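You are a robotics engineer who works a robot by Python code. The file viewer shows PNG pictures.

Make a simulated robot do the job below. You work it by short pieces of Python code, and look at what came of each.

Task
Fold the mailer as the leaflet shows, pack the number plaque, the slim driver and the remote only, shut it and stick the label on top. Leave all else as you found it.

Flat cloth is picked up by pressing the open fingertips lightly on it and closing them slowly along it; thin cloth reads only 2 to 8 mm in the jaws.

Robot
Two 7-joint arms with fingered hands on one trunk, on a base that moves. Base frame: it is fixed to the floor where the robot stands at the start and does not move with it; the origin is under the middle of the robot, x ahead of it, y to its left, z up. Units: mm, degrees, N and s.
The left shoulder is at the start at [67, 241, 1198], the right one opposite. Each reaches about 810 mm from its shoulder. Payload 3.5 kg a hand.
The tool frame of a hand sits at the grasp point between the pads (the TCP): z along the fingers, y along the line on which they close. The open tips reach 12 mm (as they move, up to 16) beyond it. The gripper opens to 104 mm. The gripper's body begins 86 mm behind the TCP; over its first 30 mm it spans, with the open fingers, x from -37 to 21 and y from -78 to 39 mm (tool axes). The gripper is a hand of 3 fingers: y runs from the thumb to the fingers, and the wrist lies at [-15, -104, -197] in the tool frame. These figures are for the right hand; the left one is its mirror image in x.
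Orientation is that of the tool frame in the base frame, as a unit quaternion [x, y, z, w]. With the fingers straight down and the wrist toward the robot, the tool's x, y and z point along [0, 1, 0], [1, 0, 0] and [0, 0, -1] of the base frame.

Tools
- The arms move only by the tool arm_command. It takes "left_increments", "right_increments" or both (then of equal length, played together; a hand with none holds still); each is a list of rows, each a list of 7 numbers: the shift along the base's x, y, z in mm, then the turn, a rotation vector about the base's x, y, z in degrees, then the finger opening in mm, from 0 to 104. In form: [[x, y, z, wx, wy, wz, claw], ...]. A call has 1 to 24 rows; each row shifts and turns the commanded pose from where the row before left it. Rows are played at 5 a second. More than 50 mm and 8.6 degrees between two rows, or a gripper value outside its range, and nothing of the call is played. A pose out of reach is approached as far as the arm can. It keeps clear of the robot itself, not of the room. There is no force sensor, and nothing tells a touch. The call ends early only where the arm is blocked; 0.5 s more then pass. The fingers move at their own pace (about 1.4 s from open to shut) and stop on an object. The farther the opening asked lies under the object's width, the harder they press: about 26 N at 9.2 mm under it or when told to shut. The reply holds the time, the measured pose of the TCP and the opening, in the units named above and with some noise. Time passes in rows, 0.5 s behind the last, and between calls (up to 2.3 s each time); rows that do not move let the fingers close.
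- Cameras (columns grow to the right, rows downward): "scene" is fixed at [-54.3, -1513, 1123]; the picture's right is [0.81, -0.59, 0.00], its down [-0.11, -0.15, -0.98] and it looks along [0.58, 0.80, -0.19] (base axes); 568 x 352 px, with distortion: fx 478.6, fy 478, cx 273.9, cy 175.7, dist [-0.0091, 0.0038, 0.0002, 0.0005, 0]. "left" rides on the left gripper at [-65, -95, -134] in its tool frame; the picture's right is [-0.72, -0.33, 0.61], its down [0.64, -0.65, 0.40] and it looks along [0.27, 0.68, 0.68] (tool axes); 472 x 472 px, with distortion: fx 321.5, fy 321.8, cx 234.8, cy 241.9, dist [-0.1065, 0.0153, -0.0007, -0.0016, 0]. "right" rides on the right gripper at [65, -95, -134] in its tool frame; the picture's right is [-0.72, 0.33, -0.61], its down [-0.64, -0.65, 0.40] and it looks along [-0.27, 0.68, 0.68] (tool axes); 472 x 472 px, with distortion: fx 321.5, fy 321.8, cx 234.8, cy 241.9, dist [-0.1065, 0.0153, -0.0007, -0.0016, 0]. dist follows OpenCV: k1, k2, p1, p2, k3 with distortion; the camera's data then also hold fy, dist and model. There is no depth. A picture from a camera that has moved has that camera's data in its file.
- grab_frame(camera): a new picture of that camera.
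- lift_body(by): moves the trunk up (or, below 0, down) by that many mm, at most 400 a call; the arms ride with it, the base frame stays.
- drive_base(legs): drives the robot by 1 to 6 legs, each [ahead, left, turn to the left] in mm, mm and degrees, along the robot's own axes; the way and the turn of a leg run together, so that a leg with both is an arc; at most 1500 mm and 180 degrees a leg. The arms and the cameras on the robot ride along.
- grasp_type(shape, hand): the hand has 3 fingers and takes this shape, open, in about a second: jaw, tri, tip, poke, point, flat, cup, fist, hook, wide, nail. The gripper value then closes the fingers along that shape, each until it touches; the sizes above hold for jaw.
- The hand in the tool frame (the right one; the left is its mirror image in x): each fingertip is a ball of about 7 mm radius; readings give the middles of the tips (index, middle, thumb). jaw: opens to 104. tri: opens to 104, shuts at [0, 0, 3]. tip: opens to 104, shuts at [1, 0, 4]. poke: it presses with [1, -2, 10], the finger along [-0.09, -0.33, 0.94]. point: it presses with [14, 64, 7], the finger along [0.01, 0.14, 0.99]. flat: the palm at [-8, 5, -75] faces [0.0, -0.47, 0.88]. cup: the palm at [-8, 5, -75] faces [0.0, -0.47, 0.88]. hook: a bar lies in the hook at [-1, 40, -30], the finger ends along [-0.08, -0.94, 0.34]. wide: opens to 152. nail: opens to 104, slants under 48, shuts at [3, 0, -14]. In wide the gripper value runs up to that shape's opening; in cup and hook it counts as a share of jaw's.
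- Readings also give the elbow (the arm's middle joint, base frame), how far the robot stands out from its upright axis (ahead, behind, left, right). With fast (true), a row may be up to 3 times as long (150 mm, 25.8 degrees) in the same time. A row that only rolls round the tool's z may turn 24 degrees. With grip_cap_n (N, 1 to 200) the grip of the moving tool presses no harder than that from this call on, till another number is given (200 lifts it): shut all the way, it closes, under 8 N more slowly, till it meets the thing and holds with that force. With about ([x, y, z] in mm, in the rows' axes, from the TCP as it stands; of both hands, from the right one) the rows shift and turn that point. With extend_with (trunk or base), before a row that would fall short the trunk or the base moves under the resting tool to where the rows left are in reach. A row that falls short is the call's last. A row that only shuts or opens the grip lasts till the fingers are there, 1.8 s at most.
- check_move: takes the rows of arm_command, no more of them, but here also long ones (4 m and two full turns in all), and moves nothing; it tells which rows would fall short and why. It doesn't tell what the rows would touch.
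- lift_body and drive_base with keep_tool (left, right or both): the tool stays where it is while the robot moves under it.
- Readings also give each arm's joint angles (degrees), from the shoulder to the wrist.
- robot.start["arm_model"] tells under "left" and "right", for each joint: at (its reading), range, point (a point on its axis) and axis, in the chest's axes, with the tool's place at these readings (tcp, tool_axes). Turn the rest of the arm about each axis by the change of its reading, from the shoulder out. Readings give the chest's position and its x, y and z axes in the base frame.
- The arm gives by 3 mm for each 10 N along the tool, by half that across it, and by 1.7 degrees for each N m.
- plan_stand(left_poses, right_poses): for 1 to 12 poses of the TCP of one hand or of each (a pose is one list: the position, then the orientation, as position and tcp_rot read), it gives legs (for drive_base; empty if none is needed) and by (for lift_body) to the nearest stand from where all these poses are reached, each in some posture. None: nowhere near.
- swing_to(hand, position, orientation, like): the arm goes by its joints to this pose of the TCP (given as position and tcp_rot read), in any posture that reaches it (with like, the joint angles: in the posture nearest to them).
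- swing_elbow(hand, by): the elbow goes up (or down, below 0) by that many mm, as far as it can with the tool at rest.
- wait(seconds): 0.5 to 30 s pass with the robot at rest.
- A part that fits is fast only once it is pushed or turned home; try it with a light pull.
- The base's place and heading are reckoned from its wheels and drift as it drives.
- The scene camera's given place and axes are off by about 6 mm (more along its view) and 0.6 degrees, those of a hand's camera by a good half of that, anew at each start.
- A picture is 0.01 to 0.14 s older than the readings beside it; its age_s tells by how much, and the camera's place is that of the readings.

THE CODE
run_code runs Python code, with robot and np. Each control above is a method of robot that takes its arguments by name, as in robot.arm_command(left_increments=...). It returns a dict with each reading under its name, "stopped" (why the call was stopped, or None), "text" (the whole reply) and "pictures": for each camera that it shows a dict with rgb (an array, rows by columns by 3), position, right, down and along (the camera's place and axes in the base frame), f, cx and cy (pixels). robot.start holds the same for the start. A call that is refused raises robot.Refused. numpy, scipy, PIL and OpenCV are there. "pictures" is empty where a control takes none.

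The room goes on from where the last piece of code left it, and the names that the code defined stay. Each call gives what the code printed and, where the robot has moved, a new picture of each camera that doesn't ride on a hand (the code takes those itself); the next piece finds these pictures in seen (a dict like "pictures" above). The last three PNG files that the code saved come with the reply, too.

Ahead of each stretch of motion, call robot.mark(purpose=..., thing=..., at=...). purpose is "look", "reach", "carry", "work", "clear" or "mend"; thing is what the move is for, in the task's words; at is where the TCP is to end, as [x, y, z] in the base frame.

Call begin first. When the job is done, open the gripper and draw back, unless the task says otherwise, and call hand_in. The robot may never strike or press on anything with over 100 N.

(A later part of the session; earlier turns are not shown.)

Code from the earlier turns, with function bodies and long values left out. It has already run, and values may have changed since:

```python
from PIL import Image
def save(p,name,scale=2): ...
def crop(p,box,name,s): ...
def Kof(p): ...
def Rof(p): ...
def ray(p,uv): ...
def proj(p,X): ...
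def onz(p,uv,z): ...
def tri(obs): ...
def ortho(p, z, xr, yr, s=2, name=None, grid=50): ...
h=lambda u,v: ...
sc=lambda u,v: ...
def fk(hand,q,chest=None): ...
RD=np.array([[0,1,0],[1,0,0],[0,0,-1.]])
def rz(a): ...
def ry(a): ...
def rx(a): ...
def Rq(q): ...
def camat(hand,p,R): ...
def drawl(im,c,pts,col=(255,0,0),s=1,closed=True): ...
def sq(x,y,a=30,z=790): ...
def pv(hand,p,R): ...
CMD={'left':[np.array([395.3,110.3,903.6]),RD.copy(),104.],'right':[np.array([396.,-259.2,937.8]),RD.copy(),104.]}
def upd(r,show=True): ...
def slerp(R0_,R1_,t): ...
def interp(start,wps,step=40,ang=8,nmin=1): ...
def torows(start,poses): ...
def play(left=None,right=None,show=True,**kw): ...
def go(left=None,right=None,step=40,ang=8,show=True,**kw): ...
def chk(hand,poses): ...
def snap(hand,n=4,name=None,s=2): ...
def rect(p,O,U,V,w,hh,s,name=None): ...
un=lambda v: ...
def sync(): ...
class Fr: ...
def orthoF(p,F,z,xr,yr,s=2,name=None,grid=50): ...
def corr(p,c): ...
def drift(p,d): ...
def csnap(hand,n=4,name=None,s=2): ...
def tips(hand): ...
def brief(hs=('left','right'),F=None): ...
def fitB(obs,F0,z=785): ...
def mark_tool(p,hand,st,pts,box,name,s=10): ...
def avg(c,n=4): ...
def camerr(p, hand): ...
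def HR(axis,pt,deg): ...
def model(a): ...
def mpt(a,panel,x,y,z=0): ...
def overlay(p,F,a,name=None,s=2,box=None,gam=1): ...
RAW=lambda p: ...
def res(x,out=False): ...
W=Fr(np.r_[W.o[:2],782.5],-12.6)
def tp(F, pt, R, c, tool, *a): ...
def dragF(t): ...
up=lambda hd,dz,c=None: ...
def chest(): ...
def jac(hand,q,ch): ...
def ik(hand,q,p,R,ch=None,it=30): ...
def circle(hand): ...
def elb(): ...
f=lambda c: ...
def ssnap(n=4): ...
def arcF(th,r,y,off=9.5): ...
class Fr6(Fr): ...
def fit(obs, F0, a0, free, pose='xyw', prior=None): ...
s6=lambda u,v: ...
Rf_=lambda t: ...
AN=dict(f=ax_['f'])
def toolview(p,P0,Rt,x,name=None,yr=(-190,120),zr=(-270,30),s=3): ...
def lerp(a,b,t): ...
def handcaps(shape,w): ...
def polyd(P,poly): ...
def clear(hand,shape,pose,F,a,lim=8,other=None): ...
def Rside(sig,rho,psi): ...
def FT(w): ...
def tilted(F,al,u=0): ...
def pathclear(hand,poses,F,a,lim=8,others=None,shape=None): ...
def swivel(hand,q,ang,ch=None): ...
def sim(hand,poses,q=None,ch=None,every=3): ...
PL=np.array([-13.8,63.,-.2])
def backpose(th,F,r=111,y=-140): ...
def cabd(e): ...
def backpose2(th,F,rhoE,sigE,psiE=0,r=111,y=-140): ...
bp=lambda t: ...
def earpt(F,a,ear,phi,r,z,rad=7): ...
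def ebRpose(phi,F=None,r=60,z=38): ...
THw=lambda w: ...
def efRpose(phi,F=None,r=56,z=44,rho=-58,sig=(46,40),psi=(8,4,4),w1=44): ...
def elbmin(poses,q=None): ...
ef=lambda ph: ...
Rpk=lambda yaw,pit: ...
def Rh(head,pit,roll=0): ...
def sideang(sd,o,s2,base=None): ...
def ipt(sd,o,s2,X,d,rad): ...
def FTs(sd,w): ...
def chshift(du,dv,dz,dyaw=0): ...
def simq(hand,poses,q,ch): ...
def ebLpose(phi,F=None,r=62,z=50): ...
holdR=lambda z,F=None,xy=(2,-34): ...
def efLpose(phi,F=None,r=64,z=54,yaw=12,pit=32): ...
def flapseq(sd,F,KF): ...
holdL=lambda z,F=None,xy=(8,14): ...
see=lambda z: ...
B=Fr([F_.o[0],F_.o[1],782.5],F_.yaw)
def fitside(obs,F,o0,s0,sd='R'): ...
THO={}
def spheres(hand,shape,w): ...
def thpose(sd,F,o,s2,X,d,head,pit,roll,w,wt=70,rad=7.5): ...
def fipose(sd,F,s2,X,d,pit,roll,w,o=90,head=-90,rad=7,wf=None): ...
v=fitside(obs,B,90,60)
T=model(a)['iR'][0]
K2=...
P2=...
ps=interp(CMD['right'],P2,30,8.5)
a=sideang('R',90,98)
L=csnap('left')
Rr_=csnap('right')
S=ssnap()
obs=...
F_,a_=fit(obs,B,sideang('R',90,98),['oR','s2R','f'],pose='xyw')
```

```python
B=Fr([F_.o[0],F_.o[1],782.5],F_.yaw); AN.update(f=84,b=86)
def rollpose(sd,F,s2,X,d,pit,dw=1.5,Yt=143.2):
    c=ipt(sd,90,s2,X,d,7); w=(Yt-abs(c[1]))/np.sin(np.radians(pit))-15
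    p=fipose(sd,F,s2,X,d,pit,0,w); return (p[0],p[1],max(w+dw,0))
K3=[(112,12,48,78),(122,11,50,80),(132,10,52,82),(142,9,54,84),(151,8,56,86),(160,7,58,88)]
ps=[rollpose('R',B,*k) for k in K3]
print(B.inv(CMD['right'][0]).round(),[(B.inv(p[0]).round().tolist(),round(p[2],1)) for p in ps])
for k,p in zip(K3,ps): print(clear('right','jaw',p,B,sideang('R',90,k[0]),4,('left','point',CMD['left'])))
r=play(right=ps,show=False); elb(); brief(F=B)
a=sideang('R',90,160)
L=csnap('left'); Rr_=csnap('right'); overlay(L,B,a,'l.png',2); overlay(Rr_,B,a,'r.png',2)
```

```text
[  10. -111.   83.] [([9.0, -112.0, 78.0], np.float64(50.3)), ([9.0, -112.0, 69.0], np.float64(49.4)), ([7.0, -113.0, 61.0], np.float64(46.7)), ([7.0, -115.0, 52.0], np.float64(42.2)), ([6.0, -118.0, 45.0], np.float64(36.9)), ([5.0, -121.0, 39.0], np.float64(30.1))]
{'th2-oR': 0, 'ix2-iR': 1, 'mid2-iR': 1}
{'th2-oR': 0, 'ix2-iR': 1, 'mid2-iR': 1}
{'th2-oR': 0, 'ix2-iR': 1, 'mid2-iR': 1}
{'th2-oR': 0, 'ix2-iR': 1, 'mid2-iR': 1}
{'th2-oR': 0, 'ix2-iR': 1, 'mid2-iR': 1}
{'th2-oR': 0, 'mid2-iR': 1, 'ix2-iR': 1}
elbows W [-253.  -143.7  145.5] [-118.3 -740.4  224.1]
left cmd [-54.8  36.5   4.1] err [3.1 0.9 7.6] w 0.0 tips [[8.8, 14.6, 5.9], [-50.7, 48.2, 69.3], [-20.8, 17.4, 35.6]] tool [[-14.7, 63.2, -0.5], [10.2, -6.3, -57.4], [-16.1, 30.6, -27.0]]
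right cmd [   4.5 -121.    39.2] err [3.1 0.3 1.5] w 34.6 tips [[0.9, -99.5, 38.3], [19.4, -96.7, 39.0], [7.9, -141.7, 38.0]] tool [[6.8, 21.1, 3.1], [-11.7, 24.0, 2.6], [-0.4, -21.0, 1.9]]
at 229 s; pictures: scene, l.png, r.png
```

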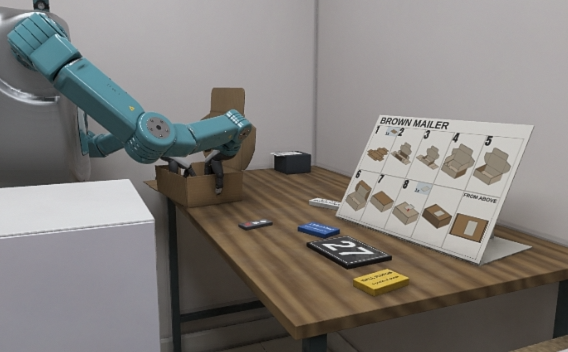

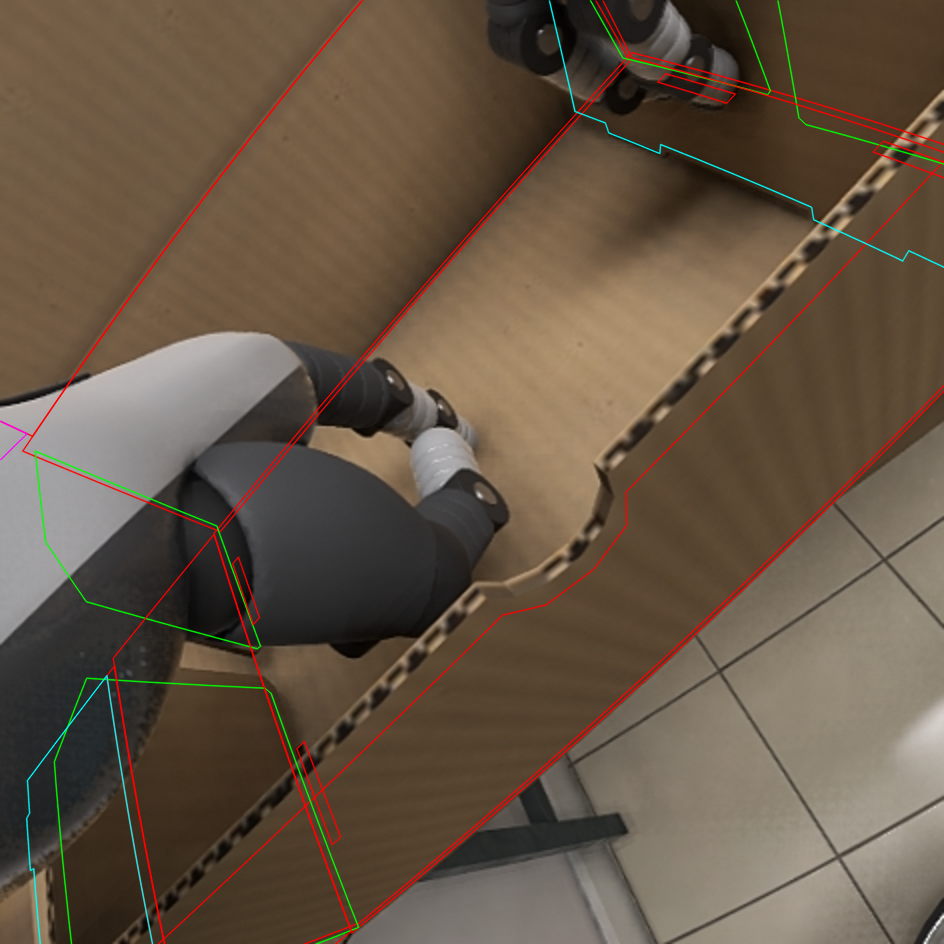

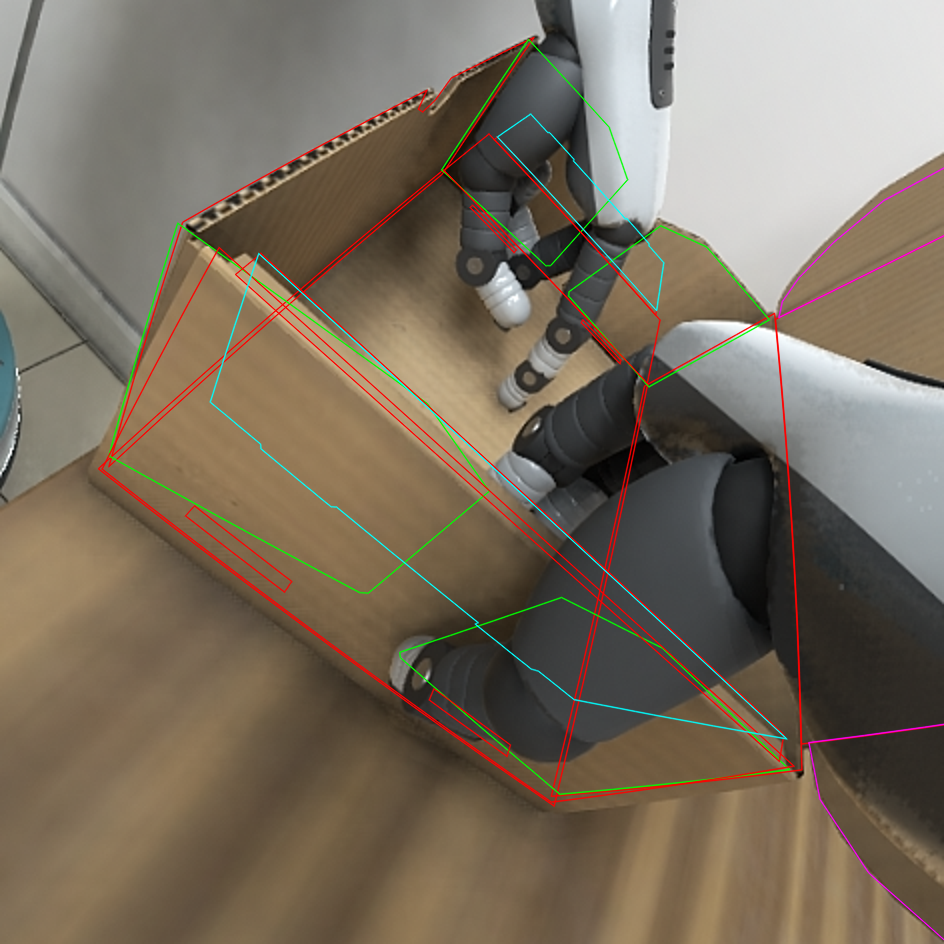

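```python
ps=[rollpose('R',B,167,6,60,89,-1),rollpose('R',B,173,6,61,90,-3),rollpose('R',B,178,6,62,90,-5),rollpose('R',B,180,6,62,90,-10)]
ps+=[ps[-1]]*2
print([(B.inv(p[0]).round().tolist(),round(p[2],1)) for p in ps])
r=play(right=ps,show=False); elb(); brief(F=B)
a=sideang('R',90,180)
L=csnap('left',8); Rr_=csnap('right'); overlay(L,B,a,'l.png',2); overlay(Rr_,B,a,'r.png',2)
im=Image.fromarray((255*(L['rgb']/255.)**.6).astype(np.uint8)).crop((270,0,472,130)); im.resize((202*5,130*5),Image.BICUBIC).save('c.png')
```

```text
[([3.0, -124.0, 34.0], np.float64(21.6)), ([3.0, -127.0, 31.0], np.float64(13.7)), ([3.0, -129.0, 29.0], np.float64(6.5)), ([4.0, -131.0, 28.0], 0), ([4.0, -131.0, 28.0], 0), ([4.0, -131.0, 28.0], 0)]
elbows W [-253.  -143.7  145.5] [-117.4 -741.5  223.1]
left cmd [-54.8  36.5   4.1] err [2.7 1.5 7.2] w 96.0 tips [[8.2, 16.5, 5.8], [-50.9, 48.7, 68.9], [-21.1, 17.9, 35.1]] tool [[-13.4, 62.8, -0.9], [10.2, -6.3, -57.4], [-16.1, 30.6, -27.0]]
right cmd [   3.5 -130.5   28.4] err [ 1.9  4.2 10. ] w 23.7 tips [[-0.6, -108.0, 35.7], [17.0, -107.0, 35.3], [4.7, -139.9, 36.9]] tool [[6.0, 18.3, 2.9], [-11.6, 19.3, 3.4], [0.7, -13.6, 1.3]]
at 230 s; pictures: scene, l.png, r.png, c.png
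```

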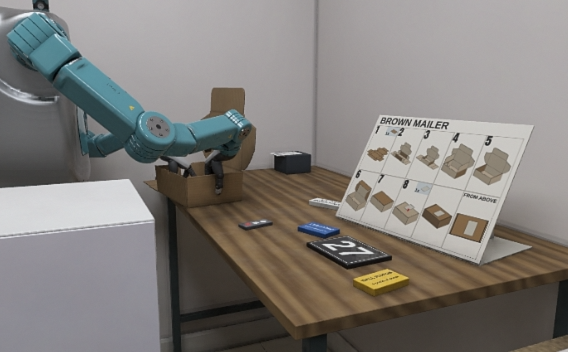

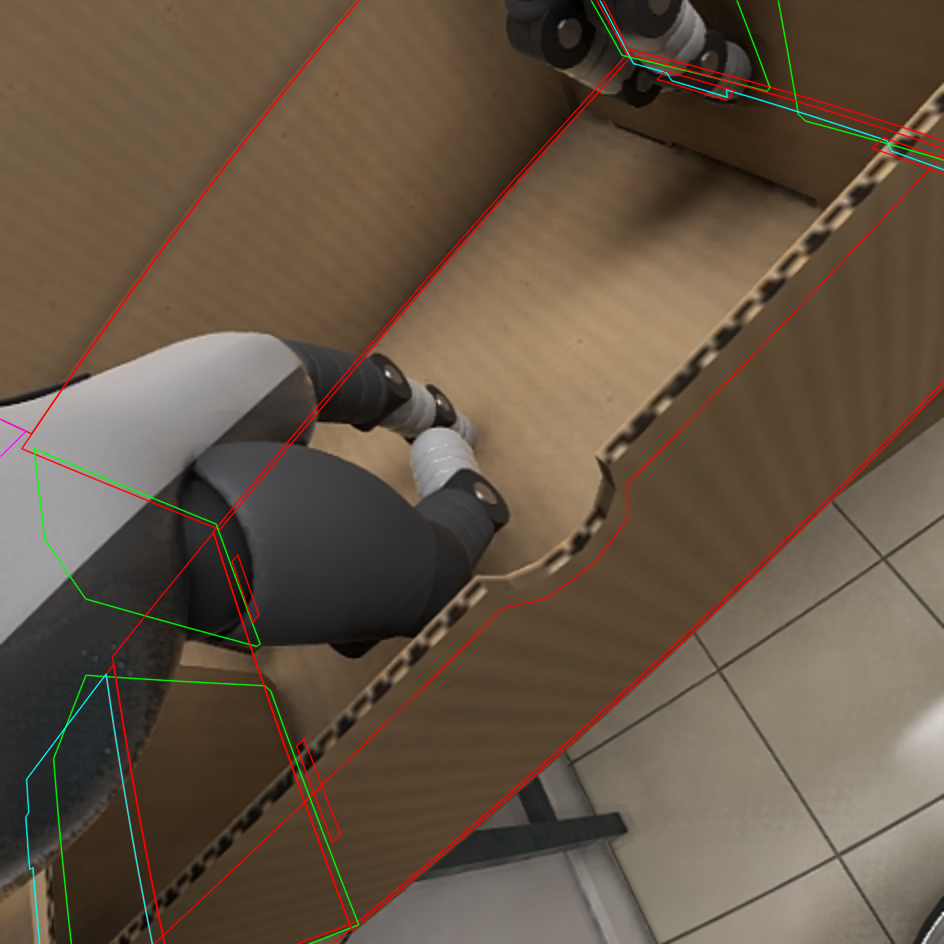

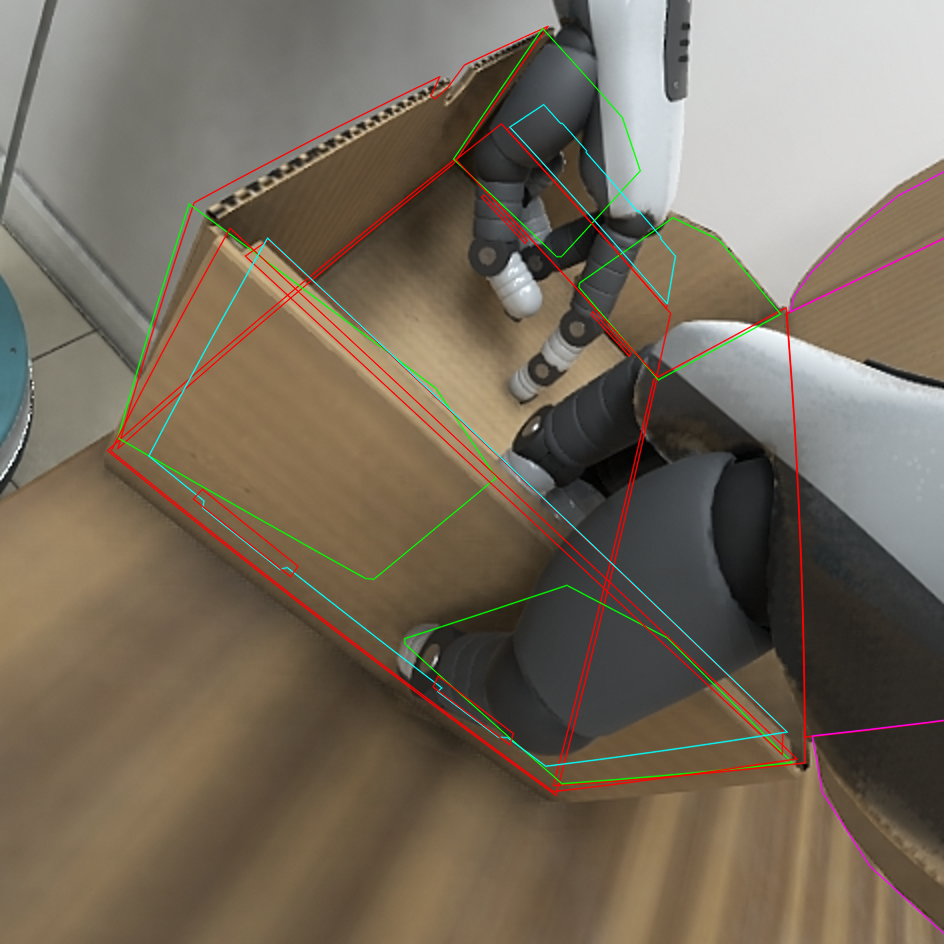

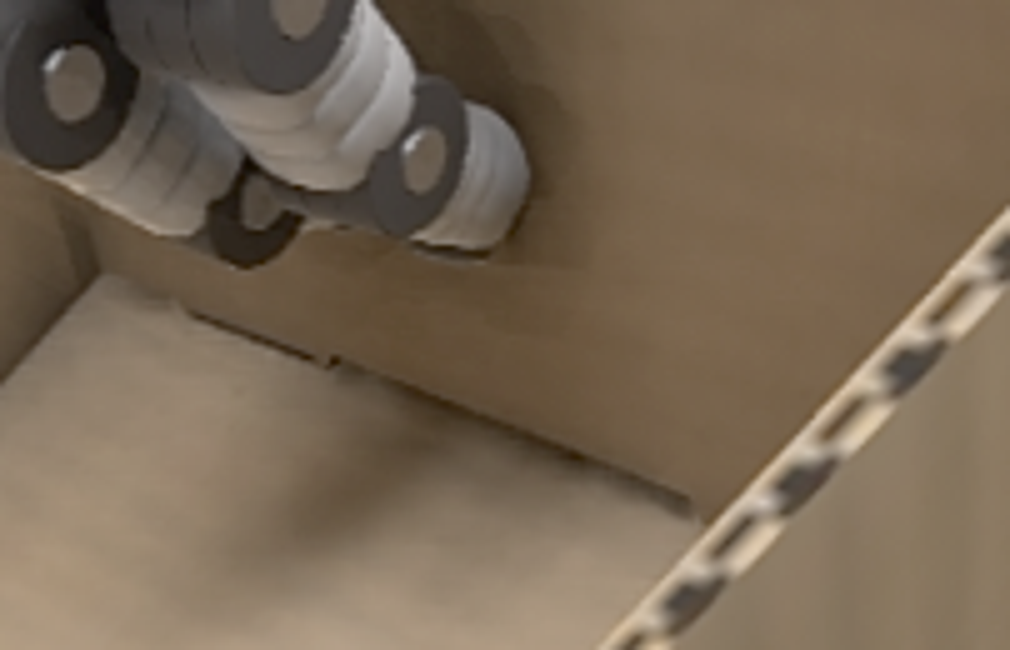

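```python
p0=CMD['right']
ps=[(p0[0]+[0,0,dz],p0[1],0) for dz in (5,9,12,12,12)]
r=play(right=ps,show=False); brief(F=B)
L=csnap('left',8)
im=Image.fromarray((255*(L['rgb']/255.)**.6).astype(np.uint8)).crop((270,0,472,130)); im.resize((202*5,130*5),Image.BICUBIC).save('c.png')
```

```text
left cmd [-54.8  36.5   4.1] err [4.5 1.1 8.4] w 0.0 tips [[9.0, 15.6, 6.5], [-49.2, 48.4, 70.1], [-19.6, 17.4, 36.4]] tool [[-13.7, 62.1, -0.2], [10.2, -6.3, -57.4], [-16.1, 30.6, -27.0]]
right cmd [   3.5 -130.5   40.4] err [-0.3  0.3  0.1] w 23.4 tips [[-1.9, -111.4, 37.5], [14.8, -110.9, 37.2], [2.5, -143.8, 39.2]] tool [[5.1, 18.8, 3.0], [-11.6, 19.3, 3.4], [0.7, -13.6, 1.3]]
at 236 s; pictures: scene, c.png
```

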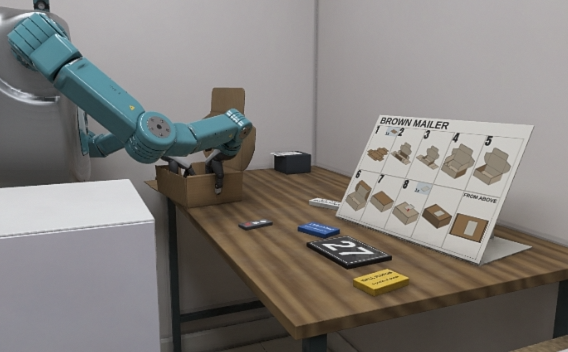

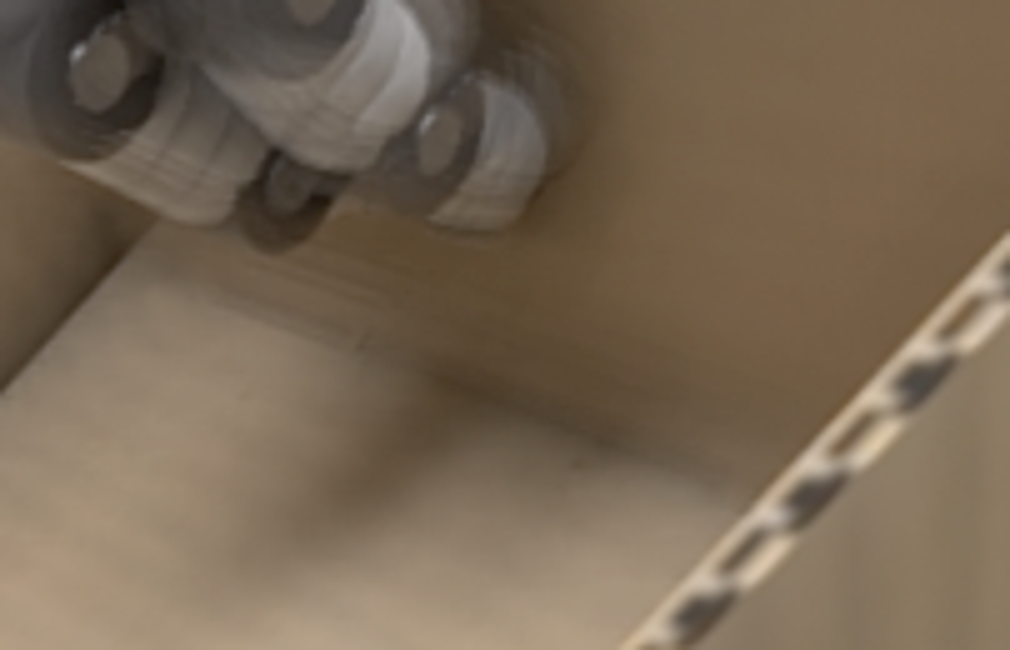

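```python
g=robot.grab_frame(camera='right'); print([k for k in g]); upd(g,False); print(g['t']); brief(F=B)
L=csnap('left',4); Rr_=csnap('right',2); a=sideang('R',90,180); overlay(L,B,a,'l.png',2); overlay(Rr_,B,a,'r.png',2)
im=Image.fromarray((255*(L['rgb']/255.)**.6).astype(np.uint8)).crop((270,0,472,130)); im.resize((202*5,130*5),Image.BICUBIC).save('c.png')
```

```text
['stopped', 'text', 'taken', 'pictures']
Traceback (most recent call last):
  File "code119", line 2, in <module>
    g=robot.grab_frame(camera='right'); print([k for k in g]); upd(g,False); print(g['t']); brief(F=B)
                                                                                   ~^^^^^
KeyError: 't'
at 236 s; pictures: none, as the robot has not moved
```

```python
print(g['text'][:600]); print(g['taken'])
L=csnap('left',4); Rr_=csnap('right',2); a=sideang('R',90,180); overlay(L,B,a,'l.png',2); overlay(Rr_,B,a,'r.png',2)
im=Image.fromarray((255*(L['rgb']/255.)**.6).astype(np.uint8)).crop((270,0,472,130)); im.resize((202*5,130*5),Image.BICUBIC).save('c.png')
```

```text
taken
at 236 s; pictures: l.png, r.png, c.png
```

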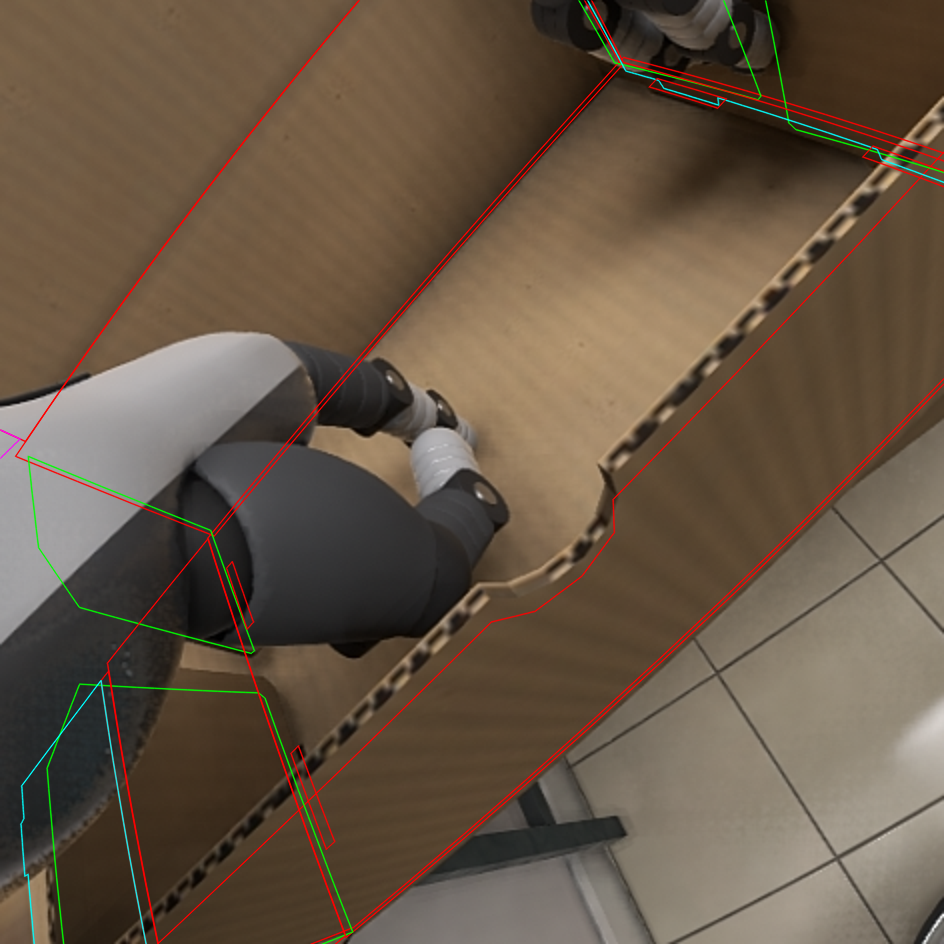

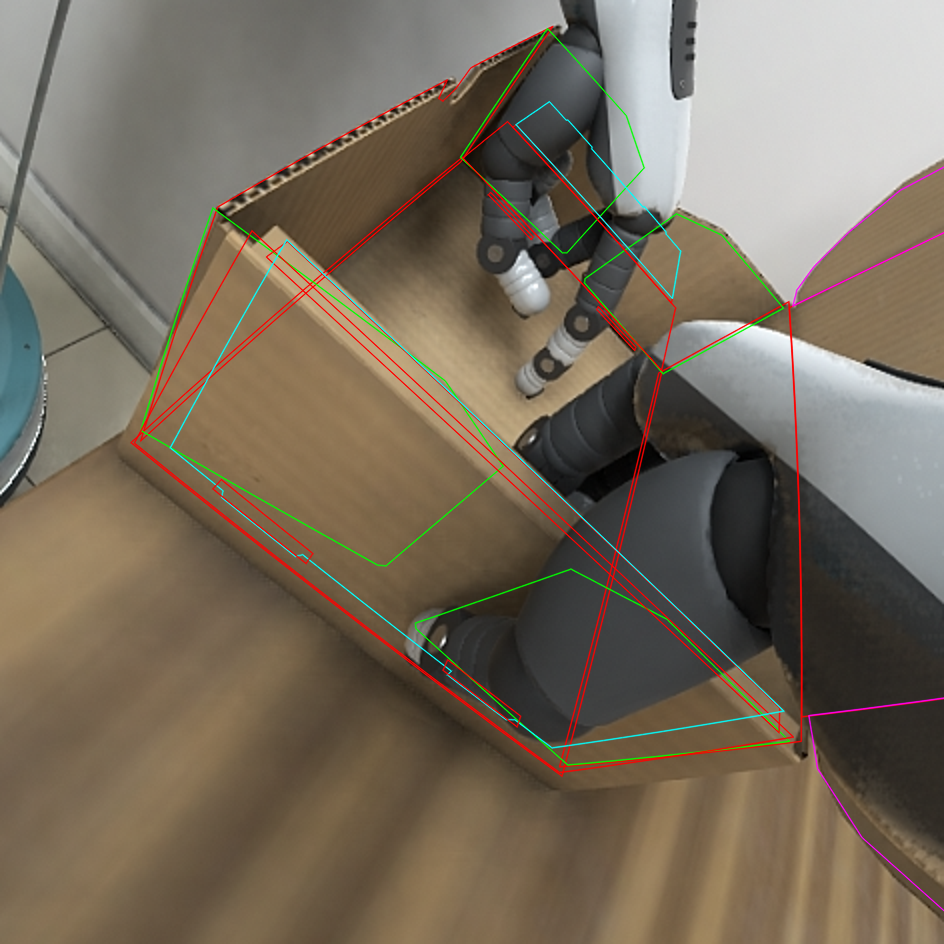

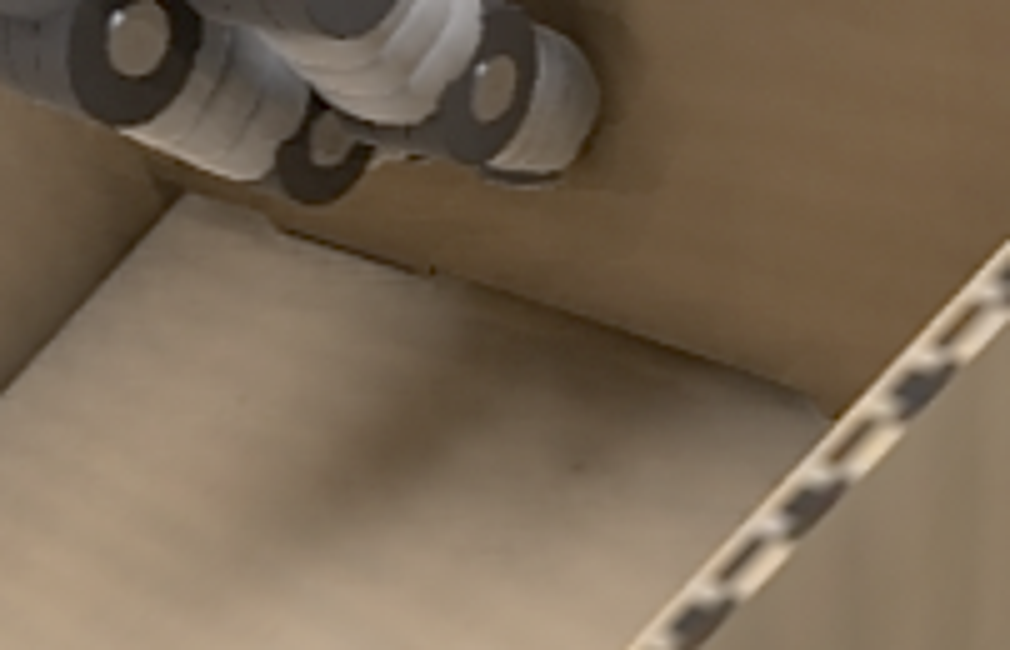

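```python
r=robot.wait(seconds=0.5); upd(r,False); brief(F=B)
L=csnap('left',4); a=sideang('R',90,180); im=overlay(L,B,a,None,5,box=(270,0,472,130),gam=.6); Image.fromarray(im).save('l.png')
im=Image.fromarray((255*(L['rgb']/255.)**.6).astype(np.uint8)).crop((270,0,472,130)); im.resize((202*5,130*5),Image.BICUBIC).save('c.png')
```

```text
left cmd [-54.8  36.5   4.1] err [4.6 1.2 8.8] w 0.0 tips [[9.1, 17.0, 6.0], [-49.2, 48.6, 70.5], [-19.5, 17.6, 36.9]] tool [[-12.5, 62.0, 0.8], [10.2, -6.3, -57.4], [-16.1, 30.6, -27.0]]
right cmd [   3.5 -130.5   40.4] err [ 0.6 -1.5 -0.1] w 10.9 tips [[-3.9, -122.1, 36.5], [14.6, -121.2, 37.6], [3.9, -139.9, 38.5]] tool [[8.0, 9.9, 3.7], [-10.5, 10.9, 2.7], [0.2, -7.9, 1.8]]
at 237 s; pictures: scene, l.png, c.png
```

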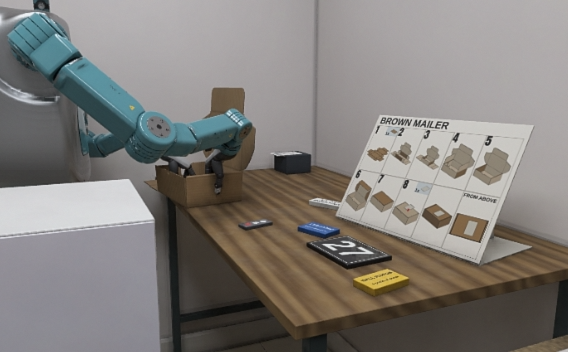

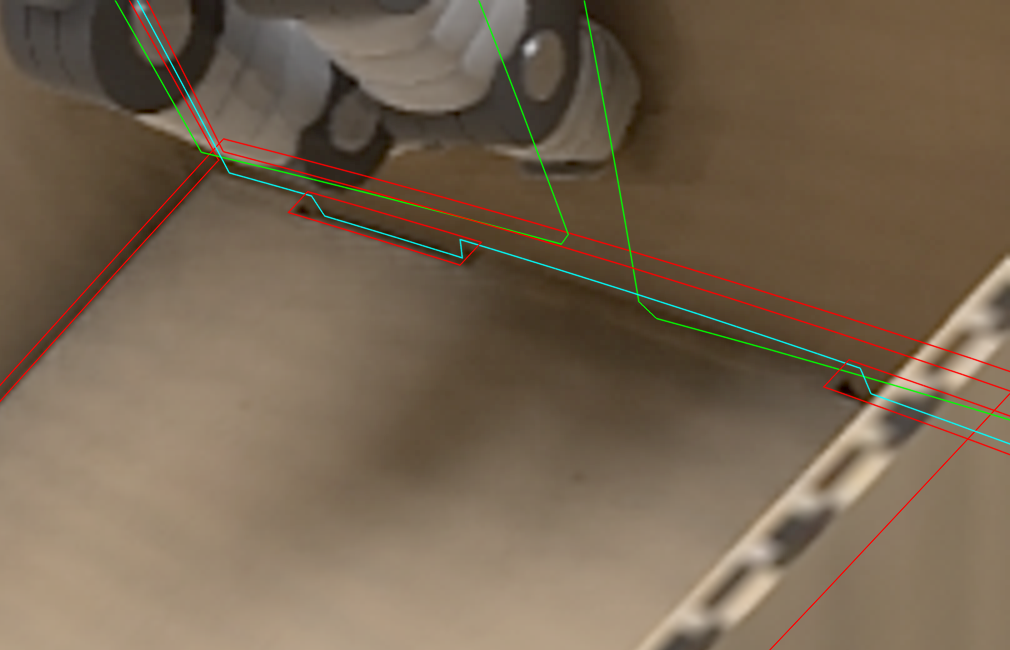

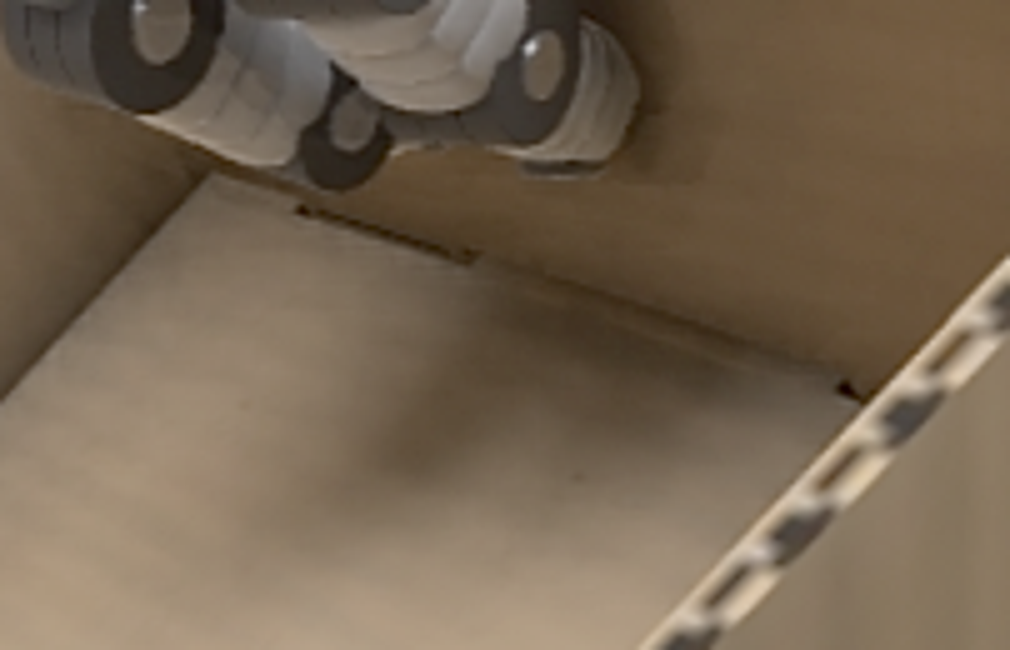

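```python
p0=CMD['right']
r=play(right=[(p0[0]+[0,0,dz],p0[1],0) for dz in (-4,-8,-8)],show=False); brief(F=B)
L=csnap('left',4); im=overlay(L,B,a,None,5,box=(270,0,472,130),gam=.6); Image.fromarray(im).save('l.png')
im=Image.fromarray((255*(L['rgb']/255.)**.6).astype(np.uint8)).crop((270,0,472,130)); im.resize((202*5,130*5),Image.BICUBIC).save('c.png')
Rr_=csnap('right',2); save(Rr_,'r.png')
```

```text
left cmd [-54.8  36.5   4.1] err [3.3 1.3 8. ] w 96.2 tips [[8.4, 16.7, 5.6], [-50.5, 48.6, 69.7], [-20.7, 17.8, 36.0]] tool [[-13.1, 62.5, 0.3], [10.2, -6.3, -57.4], [-16.1, 30.6, -27.0]]
right cmd [   3.5 -130.5   32.4] err [ 1.2 -2.   4.9] w 10.9 tips [[-3.2, -122.6, 33.6], [15.3, -121.6, 34.7], [4.5, -140.4, 35.5]] tool [[8.0, 9.9, 3.7], [-10.5, 10.9, 2.7], [0.2, -7.9, 1.8]]
at 238 s; pictures: scene, l.png, c.png, r.png
```

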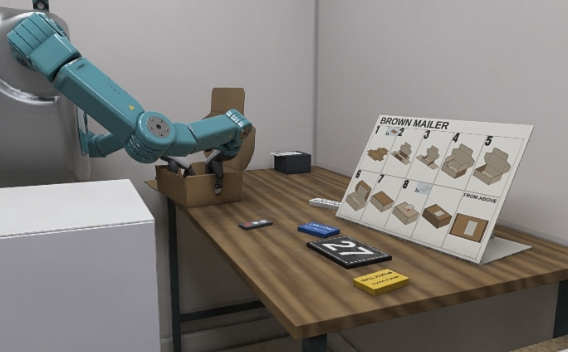

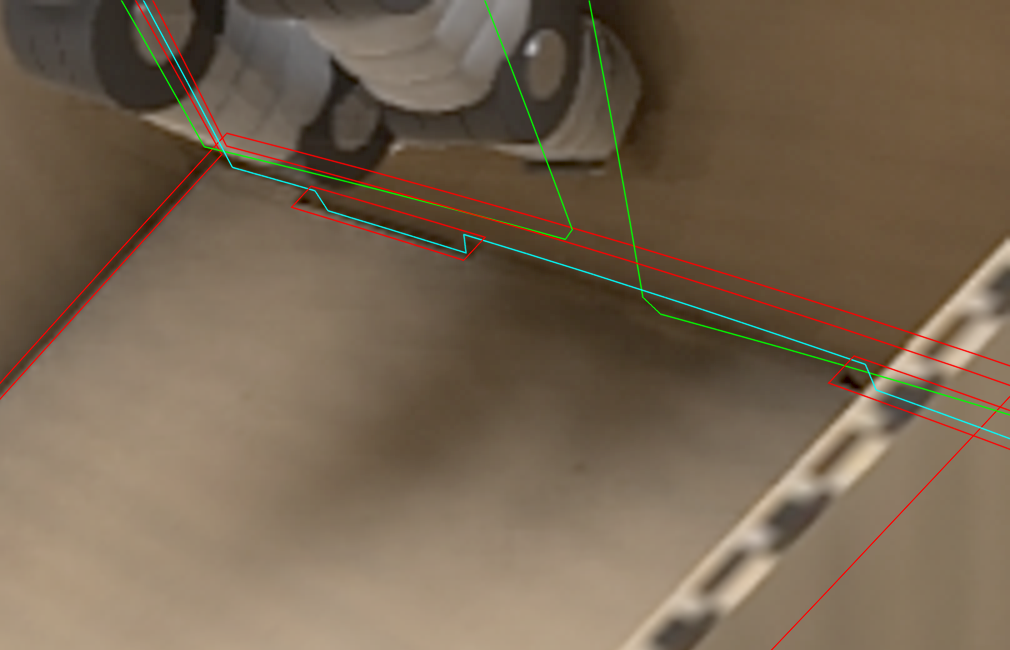

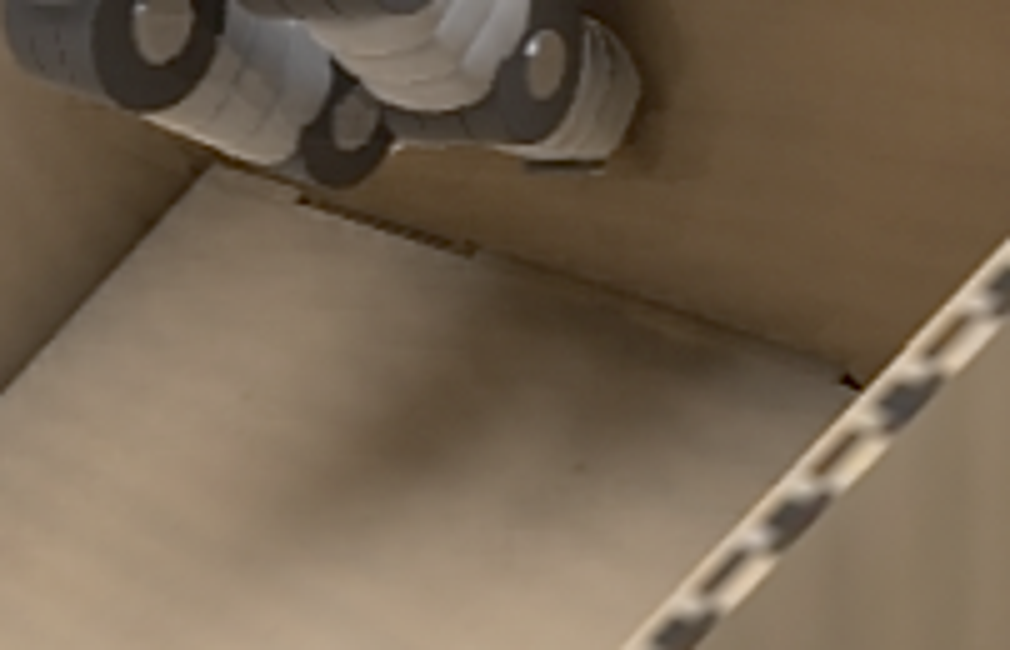

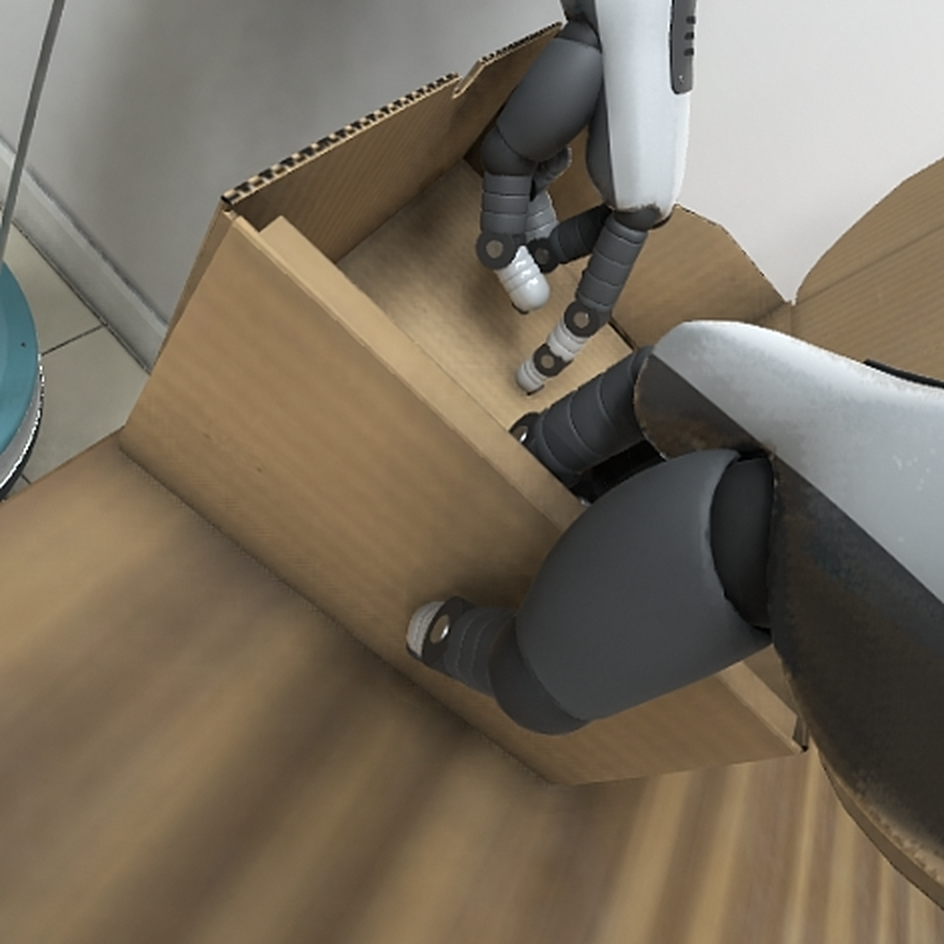

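```python
AN.update(oR=90,s1R=90,s2R=90,ebR=90,efR=90,f=88,b=87)
sh=W.R@np.array([0,-155.,0]); B2=Fr(B.o+sh,B.yaw)
wL=36
KL=[(0,0,-58,58,-35,25,0),(10,10,-56,60,-38,26,0),(20,22,-52,60,-44,28,2),(30,34,-48,60,-52,30,6),(40,47,-42,59,-58,31,11),(50,60,-36,58,-66,33,18),(60,60,-32,57,-71,36,25),(70,60,-28,55,-76,41,32),(80,60,-24,52,-82,47,40),(90,60,-21,46,-87,54,46)]
def leftflap(F):
    P=[(thpose('L',F,*k,wL,wL),sideang('L',k[0],k[1])) for k in KL]
    P+=[(fipose('L',F,*k),sideang('L',90,k[0])) for k in [(67,16,72,65,46,wL),(74,15,69,74,44,wL),(82,14,67,86,40,44),(90,12,66,97,31,54),(92,10,66,98,21,66),(93,8,66,97,10,78),(94,6,66,93,0,78),(96,5,66,85,0,78),(98,4,66,77,0,78)]]
    P+=[(rollpose('L',F,*k),sideang('L',90,k[0])) for k in [(108,4,64,78),(122,4,64,80),(136,4,64,83),(150,4,64,86),(162,4,64,88),(172,4,64,90),(180,4,63,90)]]
    return P
PLf=leftflap(B2)
holdR=lambda z,F=None,xy=(0,-30),w=6:tp(F or B,[xy[0],xy[1],z],rz(45)@RD,w,[0,0,11])
o=('right','jaw',holdR(0,B2))
for p,a in PLf:
    T=model(a)['iL'][0]; ft=(B2.inv(p[0]+p[1]@FTs('L',p[2]))-T[:3,3])@T[:3,:3]
    print([round(a[k]) for k in('oL','s1L')],round(p[2]),'fing',ft.round(),clear('left','jaw',p,B2,a,4,o),{k:v for k,v in clear('right','jaw',o[2],B2,a,12).items() if k[-1]=='L'})
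l0=tp(B2,[-108,312,-16],Rh(-33,25),wL,THw(wL)); l1=tp(B2,[-58,288,-16],Rh(-35,25),wL,THw(wL))
lh=tp(B2,[-95,290,120],Rh(-20,62),wL,THw(wL))
ps=interp(CMD['left'],[up('left',112),lh,l0,l1]+[p for p,a in PLf])
q=sim('left',ps,every=4)
```

```text
[0, 0] 36 fing [-39. 277.  36.] {'th1-iL': -7, 'th2-iL': -6} {}
[10, 5] 36 fing [-36. 294.  37.] {'th1-iL': -2, 'th2-iL': -1} {}
[20, 11] 36 fing [-32. 310.  32.] {'th2-iL': 0} {}
[30, 17] 36 fing [-26. 322.  23.] {'th2-iL': 0} {}
[40, 24] 36 fing [-18. 330.   8.] {'th2-iL': 0} {}
[50, 30] 36 fing [ -9. 331.  -8.] {'th2-iL': 0} {}
[60, 30] 36 fing [ -1. 327. -13.] {'th2-iL': 0} {}
[70, 30] 36 fing [  7. 322. -15.] {'th2-iL': 0} {}
[80, 30] 36 fing [ 14. 316. -15.] {'th2-iL': 0} {}
[90, 30] 36 fing [ 19. 308. -14.] {'th2-iL': 0} {}
[90, 34] 36 fing [ 16. 302.  -9.] {'th2-iL': -1, 'mid2-iL': 0, 'ix2-iL': 1} {}
[90, 37] 36 fing [ 15. 299. -10.] {'th2-iL': 0, 'mid2-iL': 1, 'ix2-iL': 1} {}
[90, 41] 44 fing [ 14. 297.  -9.] {'ix2-iL': 0, 'mid2-iL': 1, 'th2-iL': 3} {}
[90, 45] 54 fing [ 12. 296. -10.] {'ix2-iL': 0, 'mid2-iL': 1} {}
[90, 46] 66 fing [ 10. 296.  -9.] {'ix2-iL': 0, 'mid2-iL': 1} {}
[90, 46] 78 fing [  8. 296.  -9.] {'ix2-iL': 0, 'mid2-iL': 1} {}
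[90, 47] 78 fing [  6. 296.  -9.] {'mid2-iL': 1, 'ix2-iL': 1} {}
[90, 48] 78 fing [  5. 296. -10.] {'ix2-iL': 1, 'mid2-iL': 1} {}
[90, 49] 78 fing [  4. 296.  -9.] {'ix2-iL': 1, 'mid2-iL': 1} {}
[90, 54] 66 fing [  4. 295. -10.] {'th2-oL': 0, 'ix2-iL': 1, 'mid2-iL': 1} {}
[90, 61] 61 fing [  4. 295. -10.] {'th2-oL': 0, 'ix2-iL': 1, 'mid2-iL': 1} {}
[90, 68] 53 fing [  4. 294. -10.] {'th2-oL': 0, 'ix2-iL': 1, 'mid2-iL': 1} {}
[90, 75] 42 fing [  4. 294. -10.] {'th2-oL': 0, 'ix2-iL': 1, 'mid2-iL': 1} {}
[90, 81] 30 fing [  4. 294. -10.] {'th2-oL': 0, 'mid2-iL': 1, 'ix2-iL': 1} {}
[90, 86] 20 fing [  4. 294. -10.] {'th2-oL': 0, 'ix2-iL': 1, 'mid2-iL': 1} {}
[90, 90] 11 fing [  4. 293. -10.] {'mid2-ebL': -1, 'th2-oL': 0, 'ix2-efL': 0, 'ix2-iL': 1, 'mid2-iL': 1} {}
l 3 e0.0 q [  22   15  -40  132   -1 -106   41] sw 23 elb [-231 -135  153] wr [ -98 -317  318]
l 7 e35.0 q [-12  46 -34 144 -27 -58  55] sw 48 elb [-378   11  216] wr [-211 -213  232]
l 11 e0.0 q [ -22   44  -37  108 -129  -44  149] sw 86 elb [-422    3  222] wr [-266 -155   51]
l 15 e0.0 q [  -7   40  -45   91 -139  -51  163] sw 75 elb [-370  -18  191] wr [-211 -152    4]
l 19 e0.0 q [  -6   52  -40  114 -131  -31  165] sw 78 elb [-353   32  234] wr [-173 -142  110]
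l 23 e0.0 q [   6   35  -32  120 -121   11  170] sw 43 elb [-310  -34  178] wr [ -94 -211  191]
l 27 e0.0 q [  10   -5  -15  116 -146   64  171] sw -5 elb [-289 -231  135] wr [ -40 -288  248]
l 31 e0.0 q [  17   -8  -21  113 -162   81  171] sw -3 elb [-251 -247  145] wr [ -23 -330  285]
l 35 e0.0 q [  32   -3  -35  104 -164   95  171] sw 12 elb [-182 -229  172] wr [   2 -384  315]
l 39 e0.0 q [  37    1  -31   99 -146   97  152] sw 16 elb [-159 -207  184] wr [  41 -353  314]
l 43 e0.0 q [  29    4  -21   95 -126   84  129] sw 13 elb [-192 -182  164] wr [  53 -284  253]
l 47 e0.0 q [  30    4  -26   90 -133   83  129] sw 15 elb [-189 -185  166] wr [  56 -304  229]
l 50 e0.0 q [  30    6  -27   89 -135   84  130] sw 17 elb [-188 -180  166] wr [  56 -303  225]
at 238 s; pictures: none, as the robot has not moved
```

```python
B2=Fr(W.p(116,-540,0),W.yaw)
KL=[(9,8,20,70,-42,37,0),(14,14,18,65,-44,36,0),(21,22,14,62,-48,34,2),(30,34,8,60,-54,32,6),(40,47,2,59,-60,31,11),(50,60,-4,58,-66,33,18),(60,60,-9,57,-71,36,25),(70,60,-14,55,-76,41,32),(80,60,-18,52,-82,47,40),(90,60,-21,46,-87,54,46)]
PLf=leftflap(B2)
l0=tp(B2,[-8,338,10],Rh(-40,38),wL,THw(wL)); l1=tp(B2,[22,298,9],Rh(-42,38),wL,THw(wL))
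lh=tp(B2,[-10,320,90],Rh(-35,48),wL,THw(wL))
pre=interp(CMD['left'],[tp(B,[10,20,110],Rpk(-8,0),90,PL),lh,l0,l1])
ps=pre+[p for p,a in PLf]
q=sim('left',ps,every=3)
for p in (l0,l1): print(clear('left','jaw',p,B2,AN,12))
```

```text
l 2 e0.0 q [  23   13  -41  128   -5 -104   42] sw 22 elb [-227 -147  153] wr [ -87 -334  307]
l 5 e0.0 q [ 14  33 -32 130   6 -66  36] sw 39 elb [-274  -45  176] wr [ -87 -234  264]
l 8 e0.0 q [ 12  50 -31 115  19 -18  28] sw 64 elb [-290   26  231] wr [ -59 -131  207]
l 11 e0.0 q [ 21  48 -49  79  18  33  27] sw 82 elb [-261   15  227] wr [-40 -58  71]
l 14 e0.0 q [ 27  44 -52  78  16  29  29] sw 75 elb [-235   -2  221] wr [ -8 -92  84]
l 17 e0.0 q [ 33  48 -56  89  17  28  38] sw 76 elb [-220   13  244] wr [   5 -114  137]
l 20 e0.0 q [ 47  45 -69  97  19  12  55] sw 75 elb [-172   -3  262] wr [  21 -192  191]
l 23 e0.0 q [ 74  36 -95  98  30 -11  68] sw 88 elb [-91 -44 330] wr [  40 -277  247]
l 26 e0.0 q [ 105   15 -127   95   57  -21   58] sw 121 elb [ -36 -138  460] wr [  54 -351  303]
l 29 e0.0 q [ 100   14 -119   79  114  -35  -28] sw 114 elb [ -33 -146  436] wr [ 110 -352  314]
l 32 e0.0 q [ 80  23 -98  71 129 -40 -70] sw 93 elb [ -57 -103  346] wr [ 133 -286  253]
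l 35 e0.0 q [  80   19 -102   66  126  -40  -67] sw 96 elb [ -52 -123  342] wr [ 133 -302  232]
l 38 e0.0 q [  82   17 -108   65  122  -40  -63] sw 101 elb [ -48 -134  348] wr [ 133 -309  226]
l 39 e0.0 q [  82   18 -108   65  122  -40  -63] sw 101 elb [ -49 -131  348] wr [ 132 -305  225]
{'th2-table': 5}
{'th2-iL': 1, 'th2-table': 4, 'th1-iL': 7}
at 238 s; pictures: none, as the robot has not moved
```

```python
ch=chest()
lh=tp(B2,[-10,330,70],Rh(-42,42),wL,THw(wL))
qR=np.array([25,12,10,77,99,-76,-78.])
for q0 in (qR,):
    q,e,pp=ik('left',q0,lh[0],lh[1],ch,100); print(q.round(),e,swivel('left',q,None))
    for sw in (0,10,20):
        qs=swivel('left',q,sw,ch)
        e,E,Q=simq('left',interp(lh,[l0,l1])+[p for p,a in PLf],qs,ch); print(sw,qs.round(),e[:,1].round()[::2],E.max().round(1),Q.min(0).round(),Q.max(0).round())
# by rows, yawing first
for mid in ([tp(B,[10,20,112],Rpk(-15,0),90,PL),tp(B2,[-10,215,150],Rh(-50,84),wL,THw(wL)),tp(B2,[-10,290,110],Rh(-52,58),wL,THw(wL))],):
    pre=interp(CMD['left'],mid+[lh,l0,l1]); sim('left',pre,every=2)
```

```text
[  7.   9.  16.  95.  88. -58. -78.] 0.00016016383437945507 11.684469869503792
0 [ 10.   2.  23.  95.  81. -66. -79.] [-178. -186. -194. -197. -212. -230. -244. -248. -248. -239. -227. -214. -217. -218. -216.] 0.0 [ 10. -10. -27.  65.  21. -95. -99.] [ 49.   1.  27.  99.  91. -64. -20.]
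10 [  7.   8.  17.  95.  87. -59. -78.] [-152. -165. -171. -171. -181. -192. -203. -210. -216. -212. -205. -191. -195. -197. -196.] 0.0 [  8.  -2. -34.  65.  28. -91. -99.] [ 51.   7.  20.  99.  97. -58. -12.]
20 [  6.  14.  11.  95.  93. -52. -78.] [-128. -146. -152. -148. -154. -157. -167. -178. -189. -191. -188. -172. -178. -181. -180.] 0.0 [   6.    3.  -41.   65.   33.  -86. -100.] [ 54.  12.  15.  99. 103. -50.  -6.]
l 1 e0.0 q [ 21  16 -41 124   0 -97  40] sw 24 elb [-237 -132  152] wr [ -76 -323  278]
l 3 e0.0 q [ 26  18 -37 127  10 -96  32] sw 28 elb [-214 -117  165] wr [ -64 -300  314]
l 5 e0.0 q [ 32  22 -34 121  25 -87  18] sw 32 elb [-189  -99  184] wr [ -22 -273  325]
l 7 e0.0 q [ 39  24 -32 111  41 -80   2] sw 36 elb [-162  -89  206] wr [  27 -250  336]
l 9 e0.0 q [ 36  28 -27 107  53 -69 -13] sw 37 elb [-176  -66  208] wr [  41 -204  318]
l 11 e0.0 q [ 24  34 -19 106  68 -53 -31] sw 41 elb [-231  -35  197] wr [  20 -136  267]
l 13 e0.0 q [ 13  34 -10 102  88 -42 -55] sw 42 elb [-278  -32  184] wr [ -5 -89 208]
l 15 e0.0 q [  5  25   0  95 105 -40 -80] sw 34 elb [-313  -66  160] wr [-34 -64 146]
l 17 e0.0 q [   6   17    5   79  114  -49 -102] sw 25 elb [-306 -106  145] wr [-40 -58  72]
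l 19 e0.0 q [  13   14    1   74  112  -47 -102] sw 20 elb [-273 -122  145] wr [ -5 -93  71]
at 238 s; pictures: none, as the robot has not moved
```

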